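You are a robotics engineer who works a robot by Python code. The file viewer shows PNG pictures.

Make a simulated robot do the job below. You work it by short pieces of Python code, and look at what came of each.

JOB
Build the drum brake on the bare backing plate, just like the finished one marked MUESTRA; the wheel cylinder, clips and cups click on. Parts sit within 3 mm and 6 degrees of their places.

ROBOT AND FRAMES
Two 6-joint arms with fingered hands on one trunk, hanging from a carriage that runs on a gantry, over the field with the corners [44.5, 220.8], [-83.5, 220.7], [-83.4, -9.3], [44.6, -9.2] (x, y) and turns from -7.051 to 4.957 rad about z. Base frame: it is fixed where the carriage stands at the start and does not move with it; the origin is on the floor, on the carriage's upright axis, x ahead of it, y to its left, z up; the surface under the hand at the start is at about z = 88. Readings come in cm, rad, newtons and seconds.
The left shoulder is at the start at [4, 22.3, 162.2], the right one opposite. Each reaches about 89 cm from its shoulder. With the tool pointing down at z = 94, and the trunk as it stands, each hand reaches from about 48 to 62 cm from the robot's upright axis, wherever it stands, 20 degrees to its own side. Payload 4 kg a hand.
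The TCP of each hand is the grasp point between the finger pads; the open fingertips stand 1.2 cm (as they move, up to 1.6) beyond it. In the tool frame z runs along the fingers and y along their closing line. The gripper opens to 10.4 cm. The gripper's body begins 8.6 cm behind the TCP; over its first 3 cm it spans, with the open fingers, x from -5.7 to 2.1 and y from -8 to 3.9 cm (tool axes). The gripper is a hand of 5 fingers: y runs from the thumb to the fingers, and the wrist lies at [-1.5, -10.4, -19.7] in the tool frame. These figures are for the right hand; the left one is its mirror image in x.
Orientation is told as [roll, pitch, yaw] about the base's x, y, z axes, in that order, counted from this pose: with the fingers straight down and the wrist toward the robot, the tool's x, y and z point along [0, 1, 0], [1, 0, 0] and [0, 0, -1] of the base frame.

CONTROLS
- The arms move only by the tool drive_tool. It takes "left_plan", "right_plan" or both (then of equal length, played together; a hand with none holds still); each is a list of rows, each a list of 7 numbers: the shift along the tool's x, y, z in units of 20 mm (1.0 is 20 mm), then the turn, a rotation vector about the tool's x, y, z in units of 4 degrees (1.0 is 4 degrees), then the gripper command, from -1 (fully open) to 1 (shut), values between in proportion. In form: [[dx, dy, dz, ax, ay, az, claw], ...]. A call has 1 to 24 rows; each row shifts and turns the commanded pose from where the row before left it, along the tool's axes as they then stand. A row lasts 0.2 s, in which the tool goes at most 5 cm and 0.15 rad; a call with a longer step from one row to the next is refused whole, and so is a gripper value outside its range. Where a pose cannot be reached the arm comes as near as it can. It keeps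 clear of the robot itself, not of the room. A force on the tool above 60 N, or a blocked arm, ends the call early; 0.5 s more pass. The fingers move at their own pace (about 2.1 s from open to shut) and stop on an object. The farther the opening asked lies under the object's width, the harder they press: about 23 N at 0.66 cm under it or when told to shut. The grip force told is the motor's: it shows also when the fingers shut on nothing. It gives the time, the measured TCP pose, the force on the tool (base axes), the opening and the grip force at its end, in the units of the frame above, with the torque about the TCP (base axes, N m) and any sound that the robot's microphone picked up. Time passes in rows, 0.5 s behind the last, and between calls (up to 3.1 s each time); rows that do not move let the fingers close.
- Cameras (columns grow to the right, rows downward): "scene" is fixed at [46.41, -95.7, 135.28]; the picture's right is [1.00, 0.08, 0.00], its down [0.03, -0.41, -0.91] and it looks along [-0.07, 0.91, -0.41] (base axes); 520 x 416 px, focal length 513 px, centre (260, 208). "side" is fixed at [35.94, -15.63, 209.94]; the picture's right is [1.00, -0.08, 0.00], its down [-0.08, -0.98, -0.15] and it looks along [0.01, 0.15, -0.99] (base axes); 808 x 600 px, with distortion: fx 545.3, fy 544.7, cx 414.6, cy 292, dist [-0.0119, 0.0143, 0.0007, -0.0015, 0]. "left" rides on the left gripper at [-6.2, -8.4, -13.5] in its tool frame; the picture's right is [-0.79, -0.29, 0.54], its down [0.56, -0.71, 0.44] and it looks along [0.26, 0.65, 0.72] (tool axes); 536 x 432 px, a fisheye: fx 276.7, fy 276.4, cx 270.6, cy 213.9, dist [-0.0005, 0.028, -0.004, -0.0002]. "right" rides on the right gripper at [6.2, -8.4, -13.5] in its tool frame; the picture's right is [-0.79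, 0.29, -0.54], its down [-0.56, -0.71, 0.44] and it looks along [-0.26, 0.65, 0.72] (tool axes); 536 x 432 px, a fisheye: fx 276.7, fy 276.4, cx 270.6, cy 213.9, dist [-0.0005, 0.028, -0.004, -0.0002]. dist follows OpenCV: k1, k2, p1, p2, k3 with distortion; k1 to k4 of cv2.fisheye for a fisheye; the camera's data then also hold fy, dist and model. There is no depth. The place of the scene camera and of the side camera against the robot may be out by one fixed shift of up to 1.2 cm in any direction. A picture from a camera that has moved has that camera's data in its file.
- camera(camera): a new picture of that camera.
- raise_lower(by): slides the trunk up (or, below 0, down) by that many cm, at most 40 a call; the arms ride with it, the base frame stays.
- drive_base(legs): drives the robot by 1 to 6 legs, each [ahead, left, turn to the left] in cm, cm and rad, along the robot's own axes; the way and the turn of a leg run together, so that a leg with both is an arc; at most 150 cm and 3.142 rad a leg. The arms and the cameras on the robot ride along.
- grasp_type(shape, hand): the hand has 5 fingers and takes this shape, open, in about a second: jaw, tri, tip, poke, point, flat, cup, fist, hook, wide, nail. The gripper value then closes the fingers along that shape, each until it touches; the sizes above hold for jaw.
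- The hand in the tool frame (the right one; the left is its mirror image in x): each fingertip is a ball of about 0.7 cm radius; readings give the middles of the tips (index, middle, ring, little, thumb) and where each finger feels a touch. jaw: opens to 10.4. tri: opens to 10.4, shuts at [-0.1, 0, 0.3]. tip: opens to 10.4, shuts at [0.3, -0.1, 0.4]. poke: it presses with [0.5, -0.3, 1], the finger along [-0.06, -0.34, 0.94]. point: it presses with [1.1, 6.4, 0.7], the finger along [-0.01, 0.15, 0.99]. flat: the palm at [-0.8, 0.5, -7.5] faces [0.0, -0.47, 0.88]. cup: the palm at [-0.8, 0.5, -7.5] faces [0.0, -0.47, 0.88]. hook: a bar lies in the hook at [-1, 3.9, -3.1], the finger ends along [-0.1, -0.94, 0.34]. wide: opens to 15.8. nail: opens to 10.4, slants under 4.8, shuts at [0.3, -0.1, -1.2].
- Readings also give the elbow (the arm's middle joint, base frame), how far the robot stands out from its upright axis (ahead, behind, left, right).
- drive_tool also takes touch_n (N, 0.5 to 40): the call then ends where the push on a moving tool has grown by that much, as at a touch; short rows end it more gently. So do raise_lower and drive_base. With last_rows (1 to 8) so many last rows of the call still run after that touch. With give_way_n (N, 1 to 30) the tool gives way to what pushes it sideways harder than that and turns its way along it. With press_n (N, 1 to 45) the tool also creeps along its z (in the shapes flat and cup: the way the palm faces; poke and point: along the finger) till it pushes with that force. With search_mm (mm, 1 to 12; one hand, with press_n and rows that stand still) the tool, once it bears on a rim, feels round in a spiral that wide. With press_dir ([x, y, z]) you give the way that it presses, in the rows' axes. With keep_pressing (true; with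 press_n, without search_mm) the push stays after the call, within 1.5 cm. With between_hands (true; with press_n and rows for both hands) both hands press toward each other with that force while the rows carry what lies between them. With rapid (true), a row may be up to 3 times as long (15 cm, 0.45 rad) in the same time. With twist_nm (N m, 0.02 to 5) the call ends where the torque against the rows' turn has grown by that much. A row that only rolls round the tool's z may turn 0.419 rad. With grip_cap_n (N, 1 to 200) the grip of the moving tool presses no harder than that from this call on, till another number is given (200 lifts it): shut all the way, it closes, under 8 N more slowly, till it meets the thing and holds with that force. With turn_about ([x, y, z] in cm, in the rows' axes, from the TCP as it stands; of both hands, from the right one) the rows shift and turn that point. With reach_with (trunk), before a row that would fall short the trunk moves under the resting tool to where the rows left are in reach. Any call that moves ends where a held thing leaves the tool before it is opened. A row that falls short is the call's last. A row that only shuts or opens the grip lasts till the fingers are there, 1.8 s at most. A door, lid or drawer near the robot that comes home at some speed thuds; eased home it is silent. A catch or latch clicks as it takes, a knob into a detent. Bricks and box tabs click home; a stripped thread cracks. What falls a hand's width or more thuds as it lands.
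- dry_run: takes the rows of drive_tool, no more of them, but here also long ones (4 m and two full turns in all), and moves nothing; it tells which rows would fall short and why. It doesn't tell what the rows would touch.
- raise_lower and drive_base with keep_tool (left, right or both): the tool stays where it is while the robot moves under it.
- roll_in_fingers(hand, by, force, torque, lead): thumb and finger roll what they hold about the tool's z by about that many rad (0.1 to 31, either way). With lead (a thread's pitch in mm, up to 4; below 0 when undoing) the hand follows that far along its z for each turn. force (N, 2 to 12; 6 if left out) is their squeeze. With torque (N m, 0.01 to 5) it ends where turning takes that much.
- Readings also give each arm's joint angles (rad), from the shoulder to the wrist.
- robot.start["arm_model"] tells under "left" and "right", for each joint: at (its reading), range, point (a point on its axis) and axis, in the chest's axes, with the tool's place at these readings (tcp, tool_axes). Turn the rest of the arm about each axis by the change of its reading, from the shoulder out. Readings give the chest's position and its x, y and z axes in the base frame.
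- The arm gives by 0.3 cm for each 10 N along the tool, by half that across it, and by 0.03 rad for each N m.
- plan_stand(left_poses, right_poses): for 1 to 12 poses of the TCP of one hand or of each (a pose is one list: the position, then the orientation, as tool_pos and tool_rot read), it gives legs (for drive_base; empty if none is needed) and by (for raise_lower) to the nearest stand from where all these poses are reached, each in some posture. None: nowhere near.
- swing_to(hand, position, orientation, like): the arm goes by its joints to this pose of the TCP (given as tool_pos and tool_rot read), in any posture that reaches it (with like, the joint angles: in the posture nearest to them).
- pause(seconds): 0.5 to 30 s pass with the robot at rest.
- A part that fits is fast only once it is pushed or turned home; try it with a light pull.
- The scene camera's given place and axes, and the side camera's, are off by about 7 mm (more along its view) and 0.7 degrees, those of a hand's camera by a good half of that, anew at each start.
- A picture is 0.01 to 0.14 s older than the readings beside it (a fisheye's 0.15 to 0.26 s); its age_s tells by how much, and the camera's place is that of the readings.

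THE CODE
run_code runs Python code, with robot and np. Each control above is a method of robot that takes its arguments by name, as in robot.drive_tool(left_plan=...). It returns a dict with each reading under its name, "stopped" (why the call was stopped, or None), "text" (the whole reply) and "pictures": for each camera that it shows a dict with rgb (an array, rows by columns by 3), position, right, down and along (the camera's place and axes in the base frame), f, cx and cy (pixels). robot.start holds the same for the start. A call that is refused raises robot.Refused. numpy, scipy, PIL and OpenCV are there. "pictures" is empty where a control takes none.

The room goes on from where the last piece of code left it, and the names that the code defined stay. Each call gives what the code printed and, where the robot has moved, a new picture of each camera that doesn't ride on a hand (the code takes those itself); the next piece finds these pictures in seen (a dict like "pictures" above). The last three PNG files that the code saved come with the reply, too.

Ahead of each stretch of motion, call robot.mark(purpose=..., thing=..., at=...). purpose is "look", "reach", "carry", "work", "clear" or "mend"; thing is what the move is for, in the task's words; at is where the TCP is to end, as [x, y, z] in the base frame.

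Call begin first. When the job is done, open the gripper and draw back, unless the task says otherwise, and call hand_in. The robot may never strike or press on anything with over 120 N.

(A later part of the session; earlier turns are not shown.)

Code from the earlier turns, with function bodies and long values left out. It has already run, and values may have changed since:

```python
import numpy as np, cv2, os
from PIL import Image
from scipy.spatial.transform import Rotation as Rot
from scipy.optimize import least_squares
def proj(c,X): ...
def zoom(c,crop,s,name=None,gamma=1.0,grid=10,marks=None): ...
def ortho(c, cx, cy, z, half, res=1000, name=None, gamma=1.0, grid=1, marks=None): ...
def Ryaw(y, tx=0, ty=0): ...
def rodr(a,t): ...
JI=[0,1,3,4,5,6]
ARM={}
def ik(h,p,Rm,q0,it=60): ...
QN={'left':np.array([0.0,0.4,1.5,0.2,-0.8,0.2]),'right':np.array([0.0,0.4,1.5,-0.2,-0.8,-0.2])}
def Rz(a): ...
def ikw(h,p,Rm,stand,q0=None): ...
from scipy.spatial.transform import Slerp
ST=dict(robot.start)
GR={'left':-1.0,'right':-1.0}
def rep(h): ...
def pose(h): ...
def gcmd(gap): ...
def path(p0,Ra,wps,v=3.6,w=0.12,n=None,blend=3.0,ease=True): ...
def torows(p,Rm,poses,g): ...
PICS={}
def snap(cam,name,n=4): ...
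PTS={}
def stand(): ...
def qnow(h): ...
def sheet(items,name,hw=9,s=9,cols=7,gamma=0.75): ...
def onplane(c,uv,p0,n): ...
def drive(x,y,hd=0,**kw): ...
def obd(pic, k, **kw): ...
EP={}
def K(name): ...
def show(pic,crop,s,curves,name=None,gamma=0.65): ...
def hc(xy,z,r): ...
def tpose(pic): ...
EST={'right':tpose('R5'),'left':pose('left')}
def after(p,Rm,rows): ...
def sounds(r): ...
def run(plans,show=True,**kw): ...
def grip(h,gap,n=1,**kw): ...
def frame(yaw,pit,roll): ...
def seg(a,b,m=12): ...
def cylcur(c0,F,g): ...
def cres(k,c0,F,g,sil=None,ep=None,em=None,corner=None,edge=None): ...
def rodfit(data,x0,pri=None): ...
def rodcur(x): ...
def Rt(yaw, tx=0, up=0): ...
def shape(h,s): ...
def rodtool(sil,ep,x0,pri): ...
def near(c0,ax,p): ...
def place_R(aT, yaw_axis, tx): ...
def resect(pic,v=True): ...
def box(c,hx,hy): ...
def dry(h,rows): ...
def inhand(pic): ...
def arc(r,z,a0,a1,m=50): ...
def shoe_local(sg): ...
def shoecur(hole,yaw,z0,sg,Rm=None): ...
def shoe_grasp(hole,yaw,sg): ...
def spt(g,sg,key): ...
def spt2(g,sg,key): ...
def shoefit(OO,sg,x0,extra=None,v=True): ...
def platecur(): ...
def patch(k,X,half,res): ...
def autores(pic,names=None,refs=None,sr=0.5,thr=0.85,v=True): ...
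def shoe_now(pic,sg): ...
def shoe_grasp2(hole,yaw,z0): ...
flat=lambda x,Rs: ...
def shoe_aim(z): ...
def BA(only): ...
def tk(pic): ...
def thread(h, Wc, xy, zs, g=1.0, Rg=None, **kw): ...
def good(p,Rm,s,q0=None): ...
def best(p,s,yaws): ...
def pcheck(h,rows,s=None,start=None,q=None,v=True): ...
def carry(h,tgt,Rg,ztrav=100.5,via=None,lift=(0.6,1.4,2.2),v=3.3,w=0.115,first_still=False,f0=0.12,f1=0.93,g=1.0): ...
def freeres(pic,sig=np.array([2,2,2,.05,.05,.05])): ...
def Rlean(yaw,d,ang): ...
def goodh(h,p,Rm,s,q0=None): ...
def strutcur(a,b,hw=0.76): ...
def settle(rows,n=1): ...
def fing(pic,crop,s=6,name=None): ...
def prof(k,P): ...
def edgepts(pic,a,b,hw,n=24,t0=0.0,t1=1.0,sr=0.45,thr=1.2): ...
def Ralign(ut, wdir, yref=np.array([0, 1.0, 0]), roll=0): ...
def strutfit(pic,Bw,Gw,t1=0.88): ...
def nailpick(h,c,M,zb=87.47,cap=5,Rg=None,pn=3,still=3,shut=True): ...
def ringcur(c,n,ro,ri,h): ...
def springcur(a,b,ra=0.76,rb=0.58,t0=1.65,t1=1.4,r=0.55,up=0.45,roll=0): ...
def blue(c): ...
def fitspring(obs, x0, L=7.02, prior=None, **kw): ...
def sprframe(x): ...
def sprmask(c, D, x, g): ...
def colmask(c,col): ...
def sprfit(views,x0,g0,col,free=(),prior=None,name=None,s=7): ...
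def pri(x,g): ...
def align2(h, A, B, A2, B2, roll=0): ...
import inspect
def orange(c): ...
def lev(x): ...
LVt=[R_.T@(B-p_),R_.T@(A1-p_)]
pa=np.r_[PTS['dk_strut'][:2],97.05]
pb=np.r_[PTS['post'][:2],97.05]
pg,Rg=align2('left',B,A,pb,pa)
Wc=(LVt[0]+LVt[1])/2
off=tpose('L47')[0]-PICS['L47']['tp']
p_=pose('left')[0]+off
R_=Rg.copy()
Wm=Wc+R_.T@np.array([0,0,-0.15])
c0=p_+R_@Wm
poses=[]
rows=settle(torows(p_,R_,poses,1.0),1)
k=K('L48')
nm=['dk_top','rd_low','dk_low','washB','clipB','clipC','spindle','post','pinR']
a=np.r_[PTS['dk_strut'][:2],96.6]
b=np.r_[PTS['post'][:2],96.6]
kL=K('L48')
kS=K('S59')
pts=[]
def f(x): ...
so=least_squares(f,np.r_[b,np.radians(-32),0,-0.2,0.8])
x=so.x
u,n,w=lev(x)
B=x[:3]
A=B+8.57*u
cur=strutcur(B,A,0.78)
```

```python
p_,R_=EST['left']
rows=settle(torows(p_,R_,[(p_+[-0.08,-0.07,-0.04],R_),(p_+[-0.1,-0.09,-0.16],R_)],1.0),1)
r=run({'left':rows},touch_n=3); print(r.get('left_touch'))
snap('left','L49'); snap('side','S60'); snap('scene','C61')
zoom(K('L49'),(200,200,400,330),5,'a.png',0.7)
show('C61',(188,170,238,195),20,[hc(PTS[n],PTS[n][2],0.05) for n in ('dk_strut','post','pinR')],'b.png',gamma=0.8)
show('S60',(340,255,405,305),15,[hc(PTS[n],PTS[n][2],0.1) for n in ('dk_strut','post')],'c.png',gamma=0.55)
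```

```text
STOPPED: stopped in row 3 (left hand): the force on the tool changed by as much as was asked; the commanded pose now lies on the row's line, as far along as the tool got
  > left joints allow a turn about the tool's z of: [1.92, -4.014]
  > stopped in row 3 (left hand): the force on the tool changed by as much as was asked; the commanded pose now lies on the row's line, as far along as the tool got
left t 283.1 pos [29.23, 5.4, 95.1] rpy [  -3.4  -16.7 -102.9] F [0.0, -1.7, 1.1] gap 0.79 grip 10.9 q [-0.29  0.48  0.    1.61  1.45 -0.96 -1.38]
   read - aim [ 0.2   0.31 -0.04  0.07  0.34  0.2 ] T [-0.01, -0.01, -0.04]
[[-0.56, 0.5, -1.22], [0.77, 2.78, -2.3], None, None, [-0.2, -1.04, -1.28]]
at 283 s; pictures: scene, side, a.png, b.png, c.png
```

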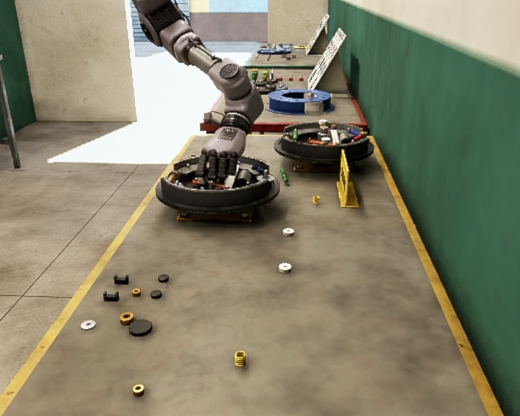

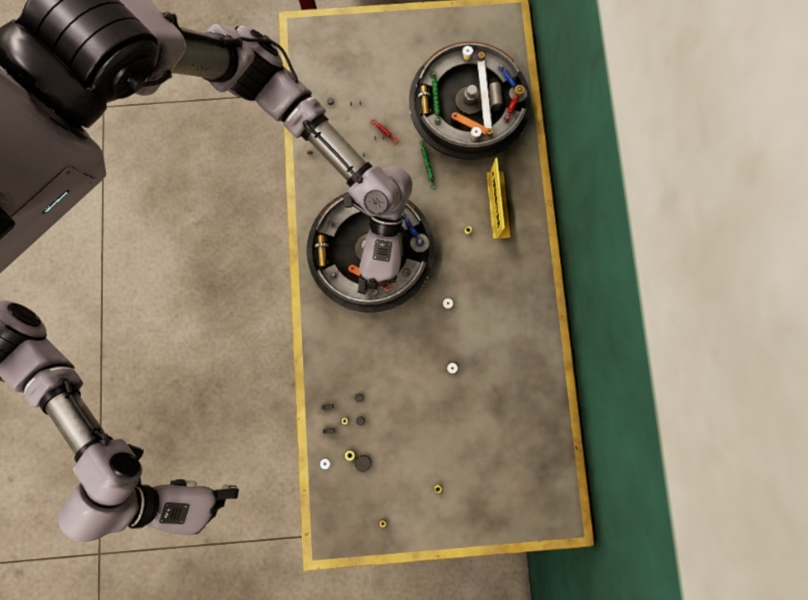

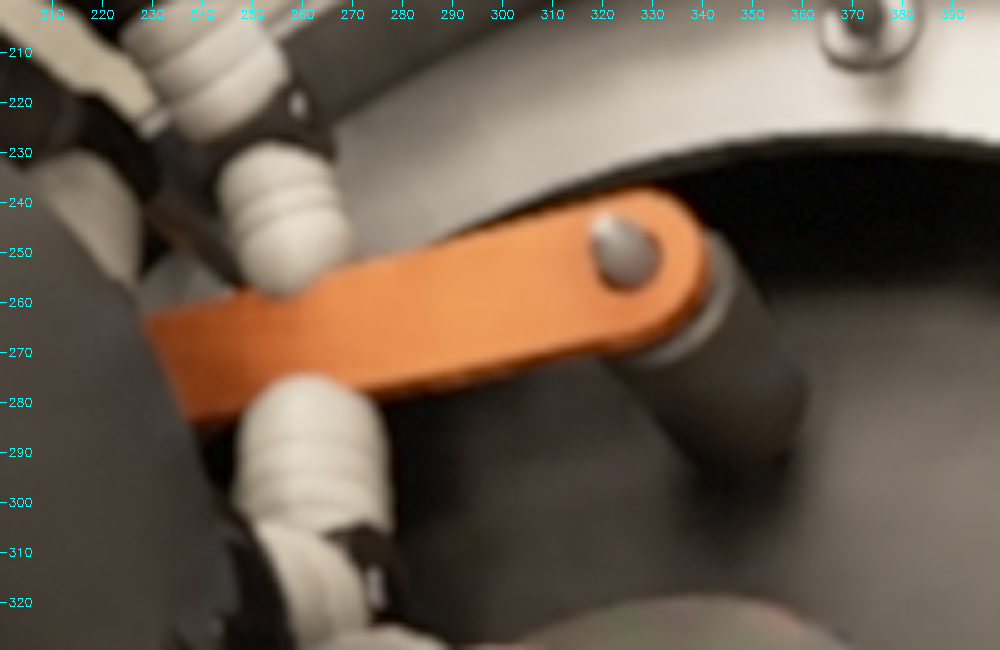

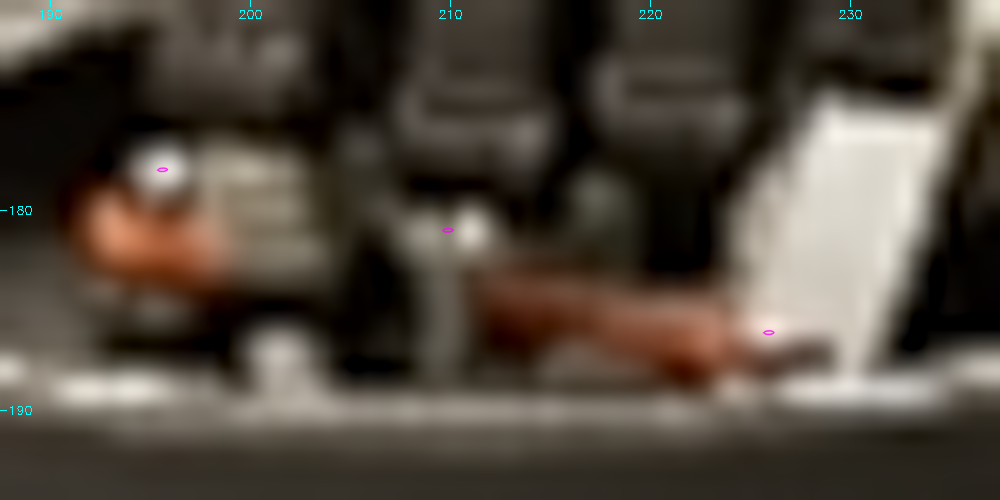

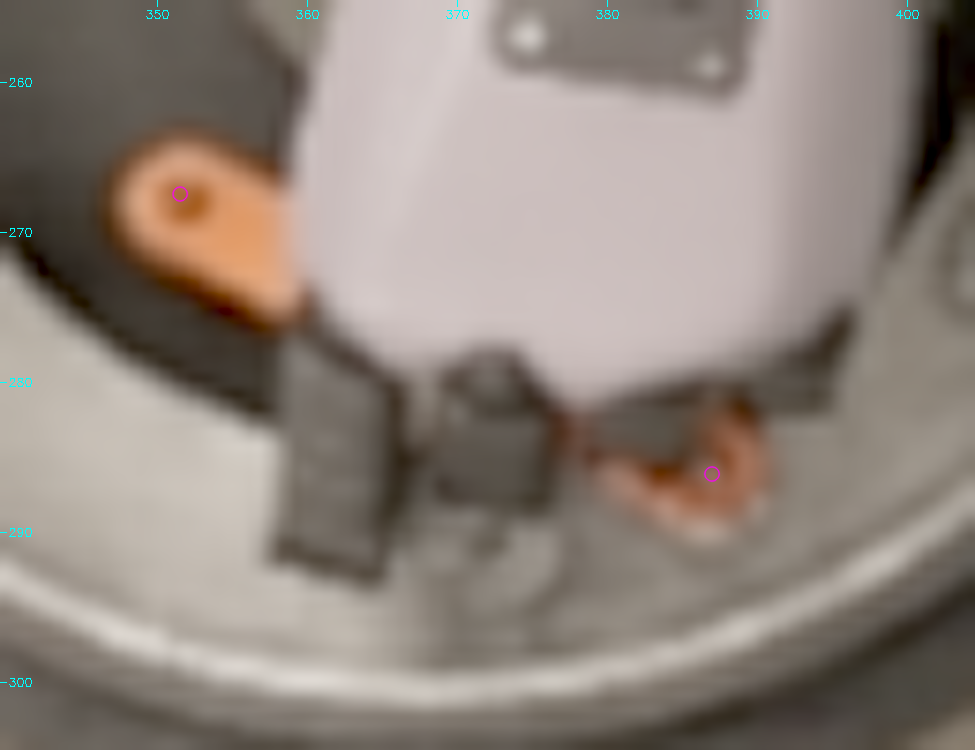

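```python
robot.mark(purpose='clear',thing='orange lever',at=[29.2,5.4,101.0])
p_,R_=EST['left']
rows=torows(p_,R_,[(p_+[0,0,0.08],R_)]*4,[gcmd(2.3)]*4)
r=run({'left':rows}); print(r.get('left_touch'),ST['left_fingertips'])
snap('left','L50'); snap('scene','C62')
zoom(K('L50'),(200,200,400,330),5,'a.png',0.7)
show('C62',(188,170,238,195),20,[hc(PTS[n],PTS[n][2],0.05) for n in ('dk_strut','post','pinR')],'b.png',gamma=0.8)
```

```text
> right_mean force: [-0.17, 0.28, -0.24]
  > left joints allow a turn about the tool's z of: [1.92, -4.014]
left t 284.9 pos [29.29, 5.3, 95.34] rpy [  -3.4  -16.8 -102.9] F [1.3, 1.5, 2.0] gap 2.52 grip 0.1 q [-0.29  0.48  0.    1.61  1.46 -0.96 -1.37]
   read - aim [ 0.06 -0.1   0.16 -0.07 -0.04  0.02] T [-0.06, 0.04, 0.0]
[None, [0.75, 2.84, -2.16], None, None, None] [[-0.78, 1.89, -1.15], [0.92, -0.43, -4.19], [2.62, -0.71, -5.55], [4.17, -0.87, -6.17], [-0.09, -2.17, -1.25]]
at 285 s; pictures: scene, side, a.png, b.png
```

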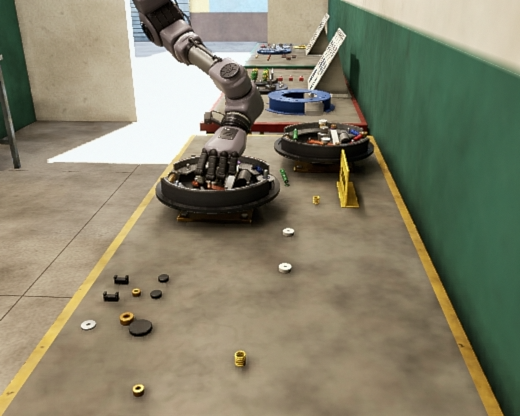

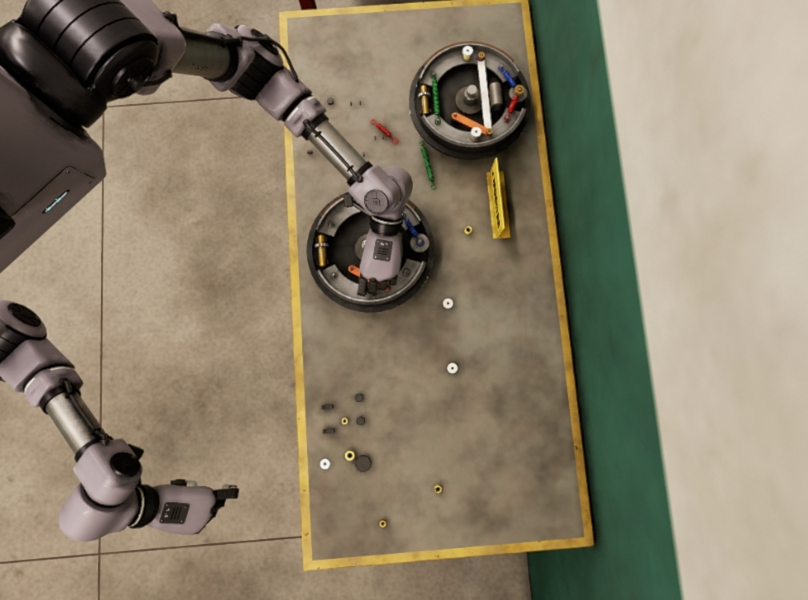

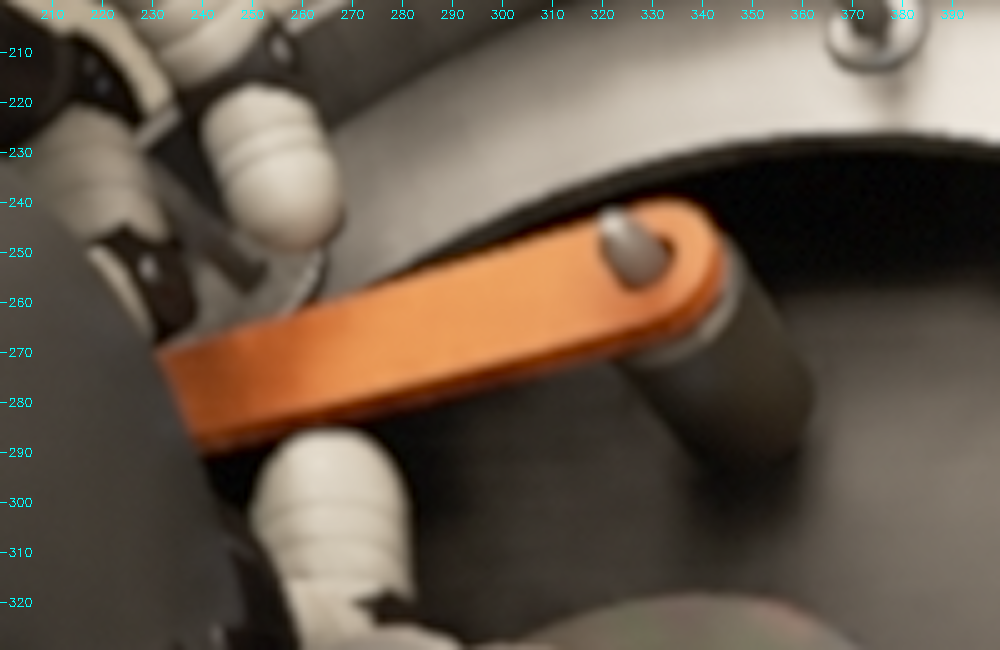

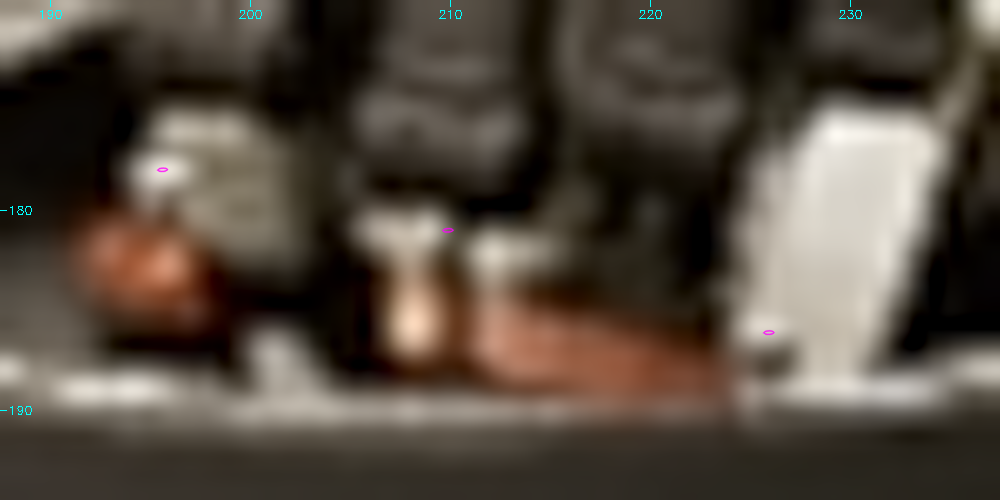

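```python
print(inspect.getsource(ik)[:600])
poses=[((34.3,42.0,87.5),Ryaw(33)),((34.3,42.0,100),Ryaw(45)),((36.5,26,101),Ryaw(90)),((38.7,9.9,95.6),Ryaw(141)),((38.7,9.9,95.6),Rlean(141,154,10)),((38.7,9.9,102),Ryaw(141)),
       ((44,32.7,87.5),Ryaw(-3)),((44,32.7,87.5),Rlean(-3,-100,20)),((21.8,12.2,95.2),Ryaw(-13)),((21.8,12.2,95.2),Rlean(-13,-110,20)),((21.8,12.2,101),Ryaw(-13))]
res=[]
for x_ in (-26,-20,-14,-8):
  for y_ in (36,42,48,54,60):
    for hd in (0,15,30,45):
        s=(x_,y_,stand()[2],hd); q=None; g=[]
        for p,Rm in poses:
            g.append(goodh('right',p,Rm,s))
        res.append((min(g),s,np.round(g,2)))
res.sort(key=lambda t:-t[0])
for t in res[:12]: print(round(t[0],2),np.round(t[1],1),t[2])
```

```text
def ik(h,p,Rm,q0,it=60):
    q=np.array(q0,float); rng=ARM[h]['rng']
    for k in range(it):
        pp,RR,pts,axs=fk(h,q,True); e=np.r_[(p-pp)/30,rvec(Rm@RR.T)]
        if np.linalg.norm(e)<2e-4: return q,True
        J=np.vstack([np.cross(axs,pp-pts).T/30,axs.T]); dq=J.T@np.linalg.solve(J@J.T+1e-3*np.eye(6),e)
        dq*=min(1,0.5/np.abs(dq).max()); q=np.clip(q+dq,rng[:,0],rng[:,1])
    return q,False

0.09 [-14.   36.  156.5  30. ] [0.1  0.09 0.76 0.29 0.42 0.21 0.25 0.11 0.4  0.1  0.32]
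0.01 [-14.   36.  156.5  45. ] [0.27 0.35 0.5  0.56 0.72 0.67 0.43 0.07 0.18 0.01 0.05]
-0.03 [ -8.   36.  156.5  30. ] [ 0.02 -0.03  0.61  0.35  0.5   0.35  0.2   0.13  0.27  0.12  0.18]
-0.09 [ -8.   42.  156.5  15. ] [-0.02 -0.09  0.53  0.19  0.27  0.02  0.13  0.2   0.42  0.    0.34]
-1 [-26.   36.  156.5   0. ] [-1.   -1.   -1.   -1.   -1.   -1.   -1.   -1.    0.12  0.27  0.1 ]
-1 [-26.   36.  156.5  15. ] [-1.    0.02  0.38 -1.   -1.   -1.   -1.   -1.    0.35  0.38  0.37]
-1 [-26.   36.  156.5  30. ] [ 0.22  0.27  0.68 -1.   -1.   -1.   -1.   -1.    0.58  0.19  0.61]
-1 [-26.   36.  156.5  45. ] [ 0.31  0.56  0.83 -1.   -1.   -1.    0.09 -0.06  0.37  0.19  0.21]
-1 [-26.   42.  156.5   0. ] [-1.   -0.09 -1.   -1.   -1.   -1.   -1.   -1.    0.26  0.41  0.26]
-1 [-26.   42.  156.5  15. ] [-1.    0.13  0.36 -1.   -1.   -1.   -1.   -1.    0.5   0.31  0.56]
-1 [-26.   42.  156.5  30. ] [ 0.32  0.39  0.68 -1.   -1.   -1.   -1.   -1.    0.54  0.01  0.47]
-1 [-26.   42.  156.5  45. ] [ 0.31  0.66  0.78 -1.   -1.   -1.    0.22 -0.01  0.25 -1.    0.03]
at 285 s; pictures: none, as the robot has not moved
```

```python
print(QN, JI, ARM['right']['rng'].round(2), qnow('right'))
def chain(h,poses,s,q0=None,steps=4):
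    q=qnow(h) if q0 is None else q0; out=[]; prev=None
    for p,Rm in poses:
        p=np.array(p,float); seq=[(p,Rm)]
        if prev is not None:
            sl=Slerp([0,1],Rot.from_matrix([prev[1],Rm])); seq=[(prev[0]+(p-prev[0])*t,sl(t).as_matrix()) for t in np.linspace(0,1,steps+1)[1:]]
        g=9
        for pp,RR in seq:
            q2,ok,mg=ikw(h,pp,RR,s,q)
            if ok: q=q2; g=min(g,mg,q[1]+0.25,abs(q[4])-0.15,q[2]-0.35)
            else: g=-1
        out.append(g); prev=(p,Rm)
    return np.array(out)
poses=[((34.3,42.0,87.5),Ryaw(33)),((34.3,42.0,100),Ryaw(45)),((36.5,26,101),Ryaw(90)),((38.7,9.9,95.6),Rlean(141,154,10)),((38.7,9.9,102),Ryaw(141)),((40,22,102),Ryaw(70)),
       ((44,32.7,87.5),Ryaw(-3)),((44,32.7,87.5),Rlean(-3,-100,15)),((21.8,12.2,101),Ryaw(-13)),((21.8,12.2,95.2),Ryaw(-13))]
res=[]
for x_ in (-22,-18,-14,-10):
  for y_ in (30,36,42,48,54):
    for hd in (15,25,35,45):
      for z_ in (156.5,):
        s=(x_,y_,z_,hd); g=chain('right',poses,s,steps=2); res.append((g.min(),s,g.round(2)))
res.sort(key=lambda t:-t[0])
for t in res[:12]: print(round(t[0],2),np.round(t[1],1),t[2])
```

```text
{'left': array([ 0. ,  0.4,  1.5,  0.2, -0.8,  0.2]), 'right': array([ 0. ,  0.4,  1.5, -0.2, -0.8, -0.2])} [0, 1, 3, 4, 5, 6] [[-1.15  2.97]
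 [-0.4   2.57]
 [ 0.03  2.51]
 [-2.86  2.86]
 [-2.01  2.01]
 [-3.    3.  ]] [-0.171 -0.047  1.979  0.284 -1.255 -0.553]
0.2 [-18.   30.  156.5  45. ] [0.24 0.26 0.65 0.65 0.5  0.51 0.39 0.2  0.26 0.31]
0.18 [-14.   30.  156.5  45. ] [0.18 0.19 0.58 0.75 0.66 0.45 0.35 0.24 0.2  0.24]
0.16 [-14.   36.  156.5  35. ] [0.16 0.16 0.55 0.53 0.35 0.66 0.31 0.19 0.22 0.27]
0.15 [-18.   36.  156.5  35. ] [0.2  0.22 0.6  0.47 0.24 0.7  0.35 0.15 0.3  0.35]
0.15 [-18.   42.  156.5  35. ] [0.3  0.35 0.75 0.49 0.24 0.62 0.36 0.15 0.15 0.23]
0.14 [-14.   48.  156.5  25. ] [0.26 0.29 0.71 0.41 0.14 0.53 0.34 0.19 0.15 0.24]
0.14 [-10.   54.  156.5  15. ] [0.24 0.26 0.63 0.23 0.14 0.36 0.32 0.26 0.18 0.25]
0.14 [-18.   42.  156.5  25. ] [0.18 0.19 0.54 0.28 0.16 0.46 0.28 0.14 0.39 0.44]
0.13 [-14.   42.  156.5  25. ] [0.14 0.15 0.52 0.38 0.13 0.53 0.28 0.19 0.29 0.34]
0.12 [-22.   30.  156.5  45. ] [0.29 0.32 0.7  0.56 0.36 0.58 0.26 0.12 0.33 0.37]
0.12 [-18.   30.  156.5  35. ] [0.12 0.12 0.43 0.44 0.23 0.66 0.24 0.13 0.34 0.37]
0.11 [-10.   30.  156.5  45. ] [0.12 0.11 0.5  0.63 0.59 0.42 0.3  0.27 0.13 0.17]
at 285 s; pictures: none, as the robot has not moved
```

```python
EST['left']=pose('left'); p_,R_=EST['left']
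robot.mark(purpose='clear',thing='orange lever',at=[24.0,0.0,111.0])
poses=[(p_+[0,0,z],R_) for z in (0.6,1.6,3.0)]
poses+=path(poses[-1][0],R_,[(p_+[0,0,7],Rlean(-100,57,8)),(np.array([24.0,0.0,111.0]),Ryaw(-80))],v=3.3,w=0.11,blend=2.5)
rows=settle(torows(p_,R_,poses,GR['left']),1)
if pcheck('left',rows) and dry('left',rows):
    r=run({'left':rows}); snap('left','L51')
    zoom(K('L51'),(0,0,536,432),2,'a.png',0.7,grid=20)
```

```text
ik ok True n 11 min margin 0.19  min q2 -0.03  min|q5| 0.94  min elbow 1.63  max step 0.21
  > left joints allow a turn about the tool's z of: [1.222, -0.175]
left t 287.6 pos [23.59, 0.04, 110.87] rpy [  0.2   0.2 -80. ] F [1.0, -0.4, 0.0] gap 2.4 grip 0.0 q [-0.35 -0.05  0.    2.33  0.3  -1.43 -0.55]
   read - aim [-0.41  0.04 -0.13  0.21 -0.2  -0.04] T [-0.01, 0.02, -0.01]
at 288 s; pictures: scene, side, a.png
```

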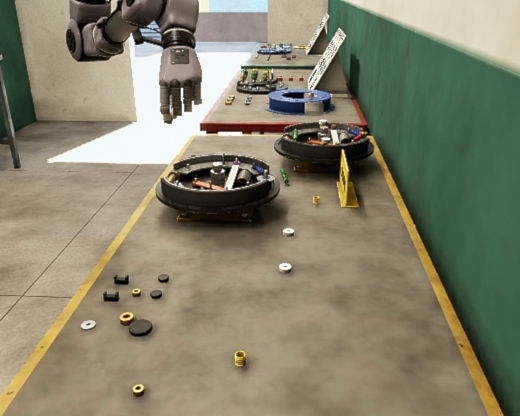

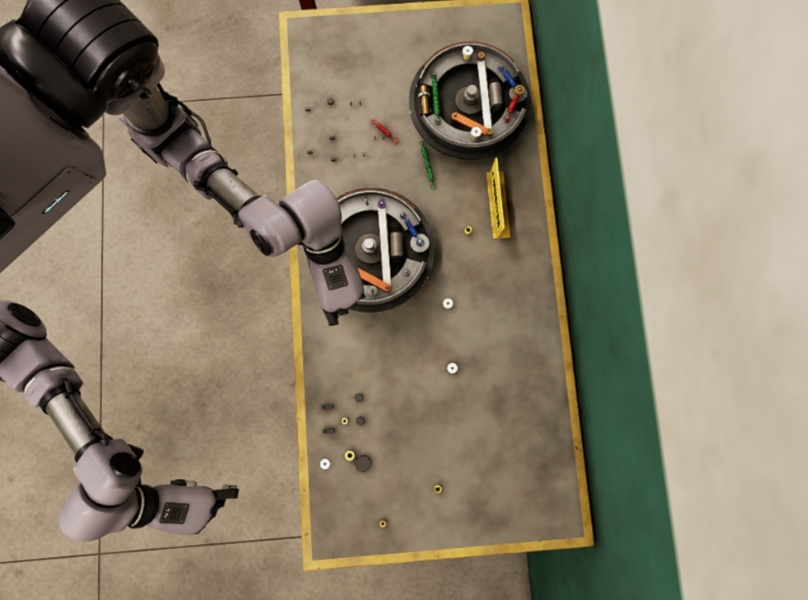

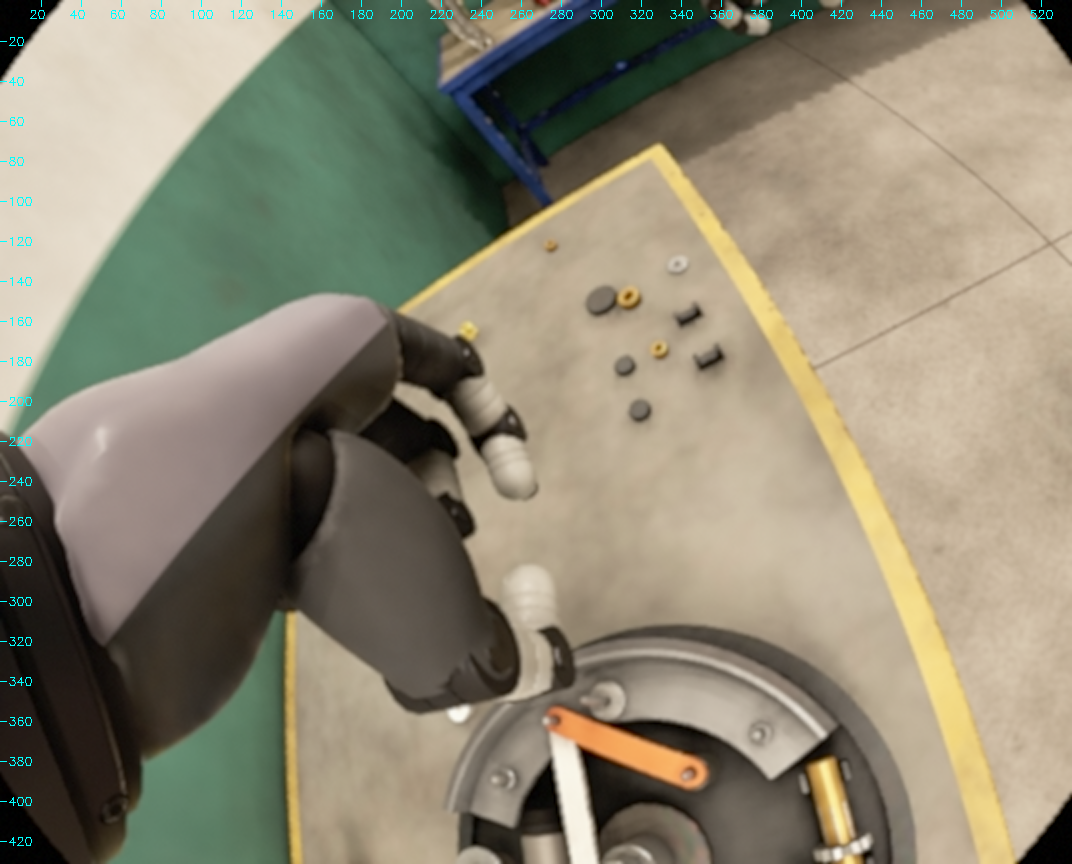

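```python
snap('side','S61'); snap('scene','C63')
p_,R_=pose('left'); kS=K('S61'); kC=K('C63')
def tw(P): return p_+np.array(P,float)@R_.T
cur=[tw([[-0.8,y,-4.5],[0.8,y,-4.5]]) for y in (3,4,5,6,7)]+[tw([[x,-2,-4.5],[x,7,-4.5]]) for x in (-2,0,2,4,6)]
show('S61',(305,270,375,340),14,cur,'a.png')
print(ST['left_fingertips'])
robot.mark(purpose='reach',thing='red spring',at=[34.3,42.0,87.5])
r=drive(-18,30,45)
for h in('left','right'): EST[h]=pose(h); rep(h)
snap('right','R48'); zoom(K('R48'),(0,0,536,432),2,'b.png',0.7,grid=20)
```

```text
[[-0.78, 1.89, -1.15], [0.95, -0.41, -4.7], [2.62, -0.71, -5.55], [4.17, -0.87, -6.17], [-0.03, -1.98, -1.29]]
stand [-18.14  29.81 156.45  46.37]
left t 292.1 pos [-10.35, 68.15, 110.74] rpy [ 0.   0.1 14.4] F [-0.2, -0.2, -0.3] gap 2.4 grip 0.1 q [-0.35 -0.04  0.    2.33  0.3  -1.43 -0.55]
right t 292.1 pos [24.61, 44.87, 104.81] rpy [ 0.2  0.2 76.3] F [0.5, 0.7, 0.5] gap 4.37 grip 0.0 q [-0.17 -0.05  0.    1.98  0.28 -1.25 -0.55]
at 292 s; pictures: scene, side, a.png, b.png
```

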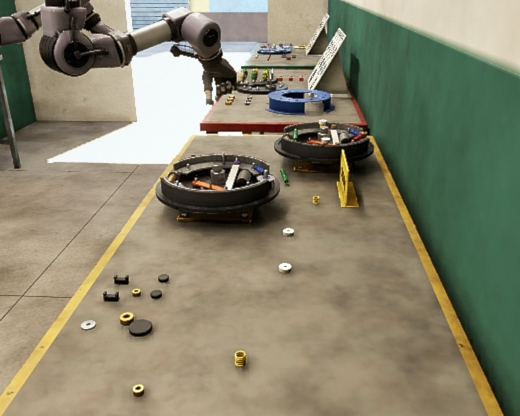

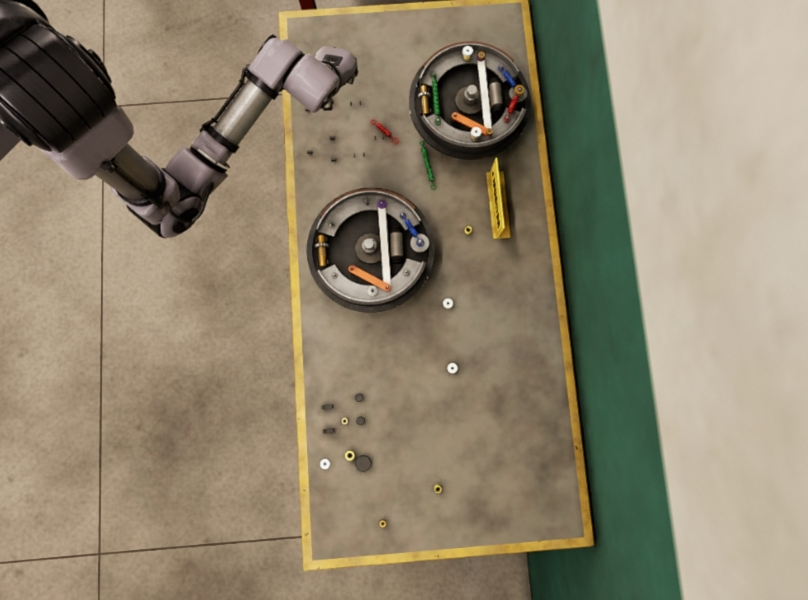

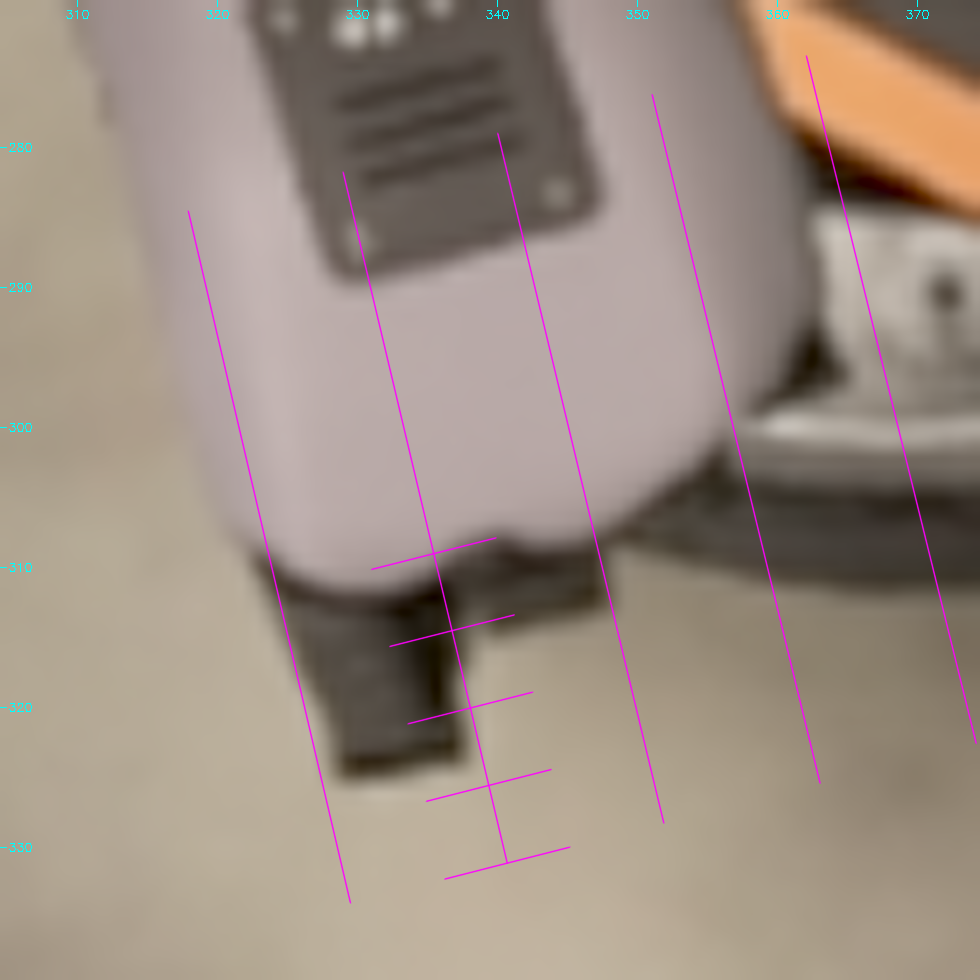

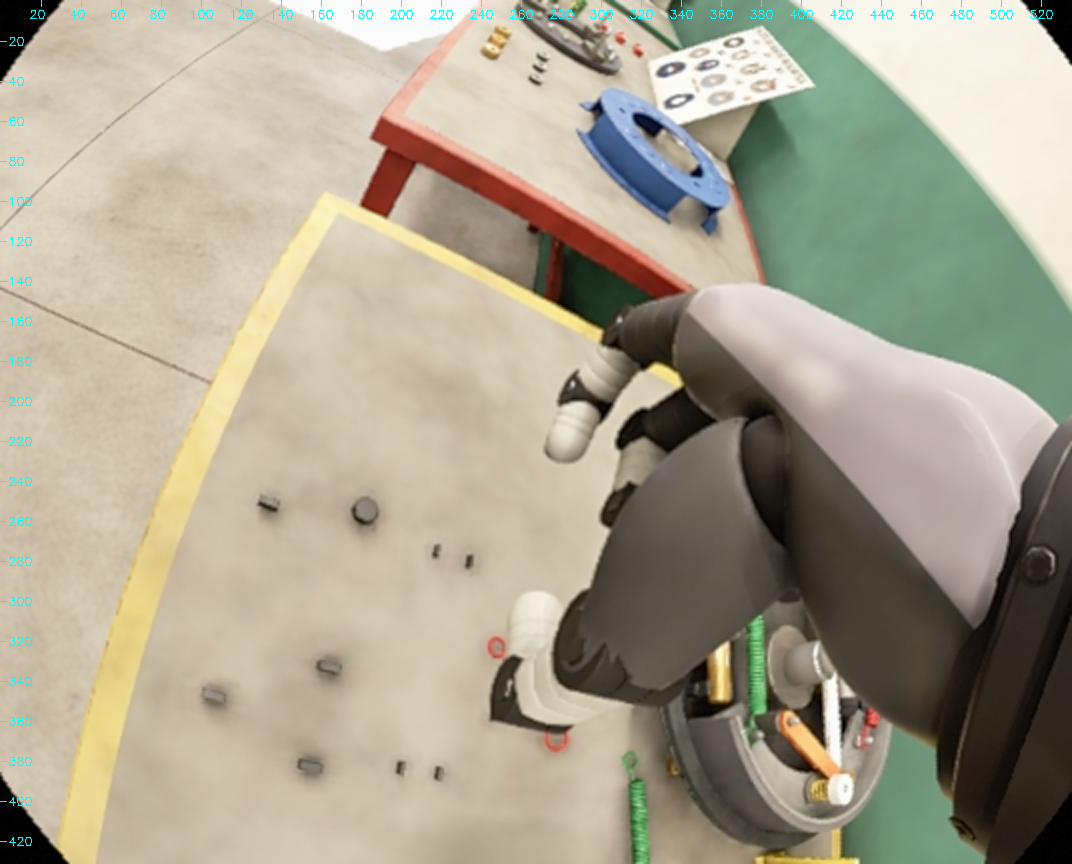

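```python
snap('side','S62',8); snap('scene','C64')
kS=K('S62')
ortho(kS,37,38,88.2,13,1040,'a.png',0.8,grid=2)
autores('R48'); 
ortho(K('R48'),37,38,88.2,13,1040,'b.png',0.8,grid=2)
a=ortho(kS,29.56,12.69,95.6,15,700,None,0.7,grid=2); b=ortho(kS,54.57,45.79,95.6,15,700,None,0.7,grid=2)
Image.fromarray(np.hstack([a,b])).save('c.png')
```

```text
R48 landmarks found: []
at 292 s; pictures: a.png, b.png, c.png
```

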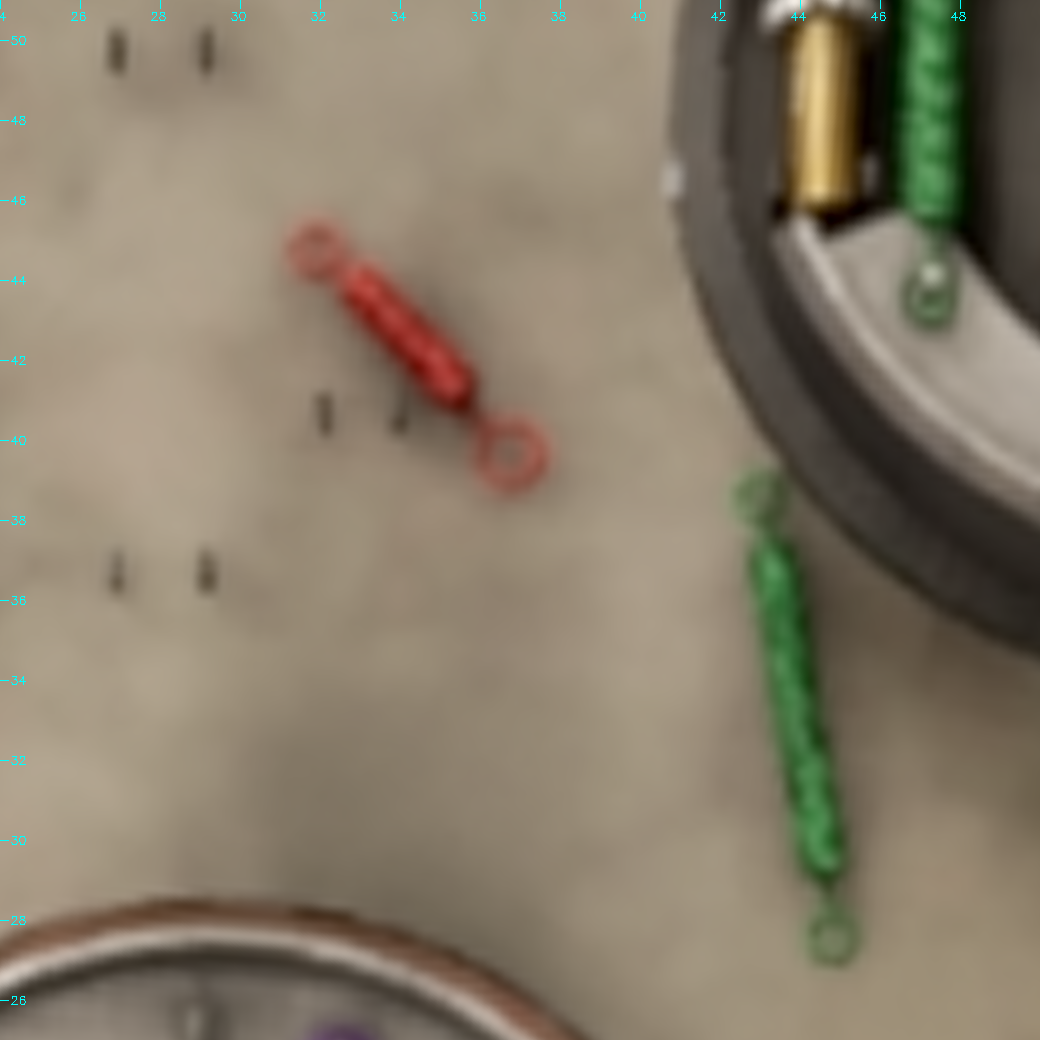

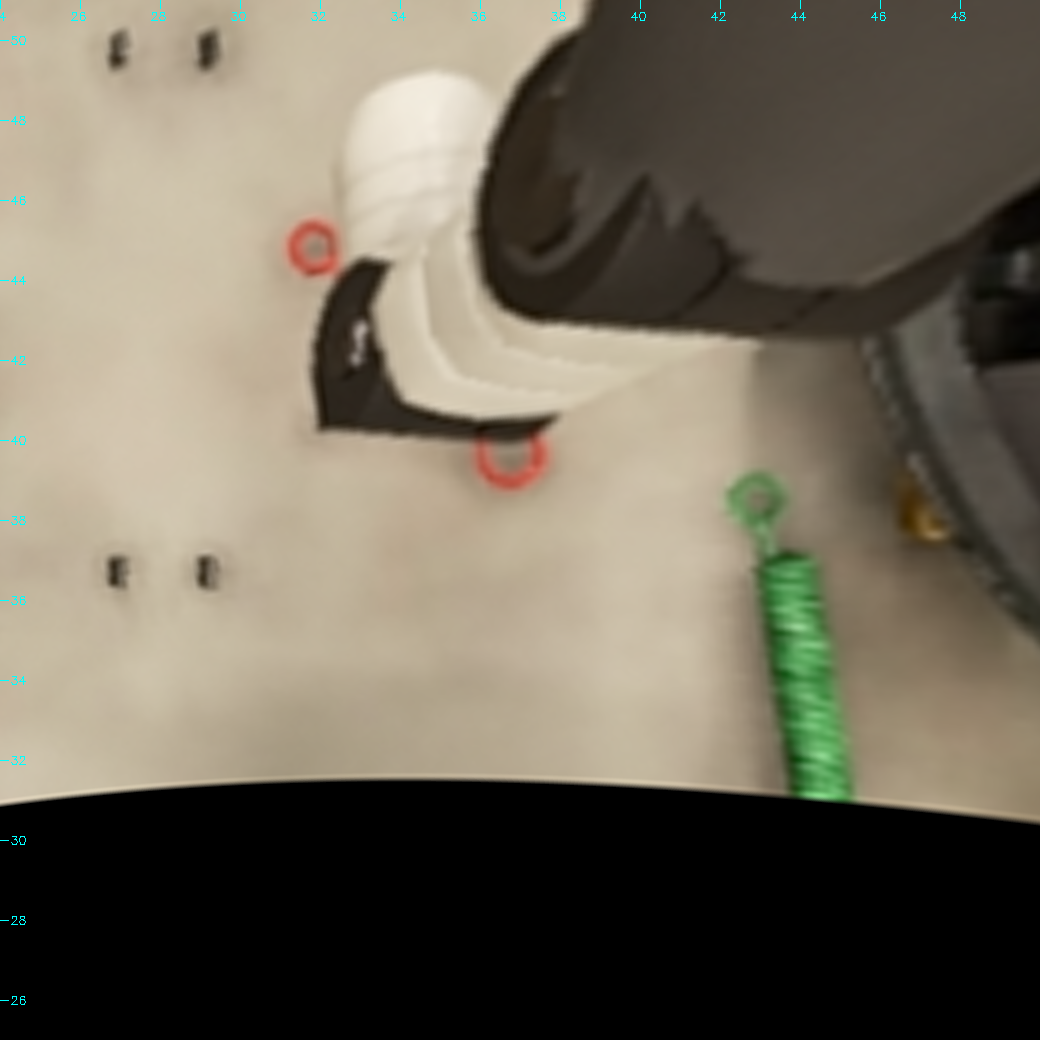

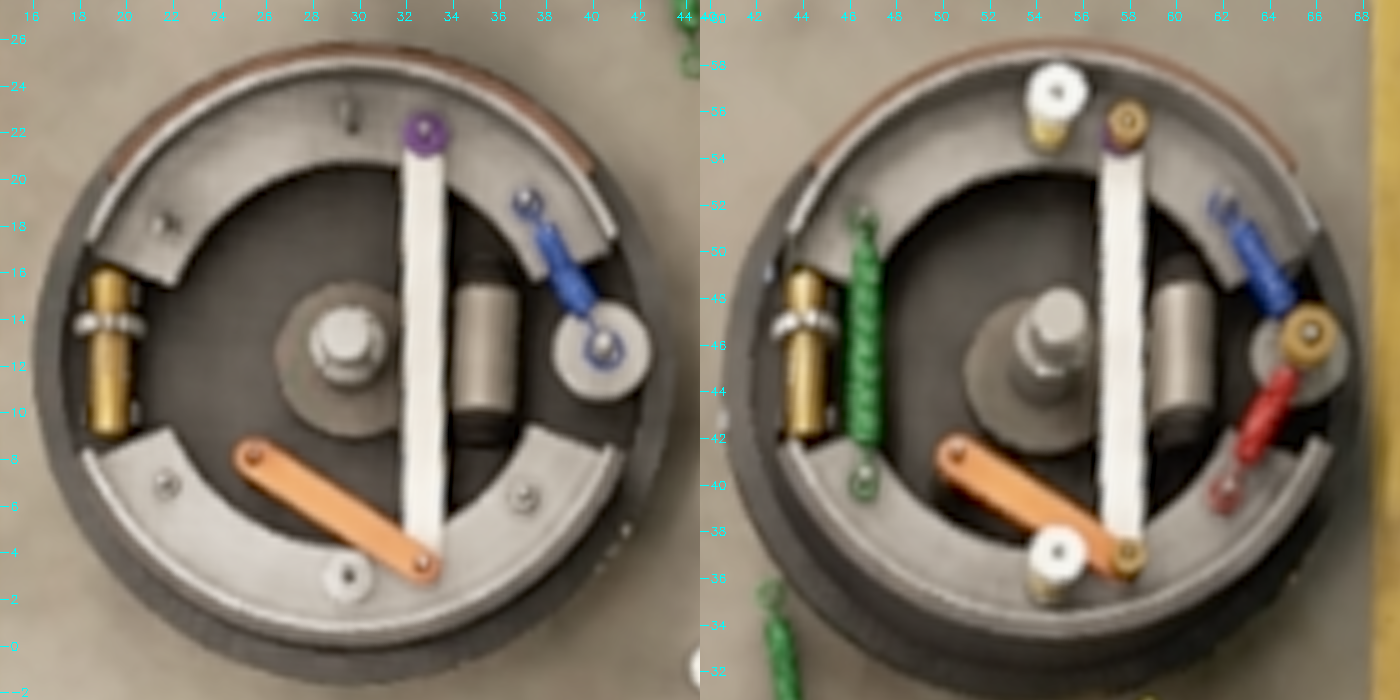

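```python
M=np.array([0.42,-0.22,0])
rb=np.array([36.72,39.68,88.06]); rs=np.array([31.84,44.78,88.06]); u=(rs-rb)/np.linalg.norm(rs-rb); c=rb+3.58*u; print(c,np.degrees(np.arctan2(u[1],u[0])))
Rg=Ryaw(31); tg=np.r_[c[:2],90.0]-Rg@M
robot.mark(purpose='reach',thing='red spring',at=[float(tg[0]),float(tg[1]),87.5])
p_,R_=EST['right']
poses=path(p_,R_,[(np.r_[tg[:2]+[-1.5,0],96.5],Ryaw(38)),(tg,Rg)],v=3.2,w=0.115,blend=3)
g=np.interp(np.arange(len(poses)),[0,len(poses)-3],[GR['right'],gcmd(2.3)])
rows=settle(torows(p_,R_,poses,g),2)
if pcheck('right',rows) and dry('right',rows):
    r=run({'right':rows}); snap('right','R49'); print(ST['right_fingertips'])
    k=K('R49')
    show('R49',(150,130,400,380),4,springcur(rb,rs),'a.png',gamma=0.8)
```

```text
[34.24496235 42.26661722 88.06      ] 133.73717131153904
ik ok True n 12 min margin 0.36  min q2 -0.04  min|q5| 0.59  min elbow 1.22  max step 0.15
  > right_mean force: [0.33, 0.13, -0.23]
  > right joints allow a turn about the tool's z of: [1.745, -1.92]
right t 294.6 pos [34.65, 42.0, 89.98] rpy [-0.2  0.2 31.1] F [0.6, -0.7, 0.0] gap 2.26 grip 0.1 q [-0.01  0.    0.    1.21 -0.29 -0.59  0.46]
   read - aim [ 0.   -0.02 -0.02 -0.27  0.11  0.05] T [-0.02, 0.01, -0.01]
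[[0.73, 1.83, -1.22], [-1.03, -0.45, -4.72], [-2.61, -0.68, -5.56], [-4.19, -1.07, -6.21], [0.09, -2.02, -1.31]]
at 295 s; pictures: scene, side, a.png
```

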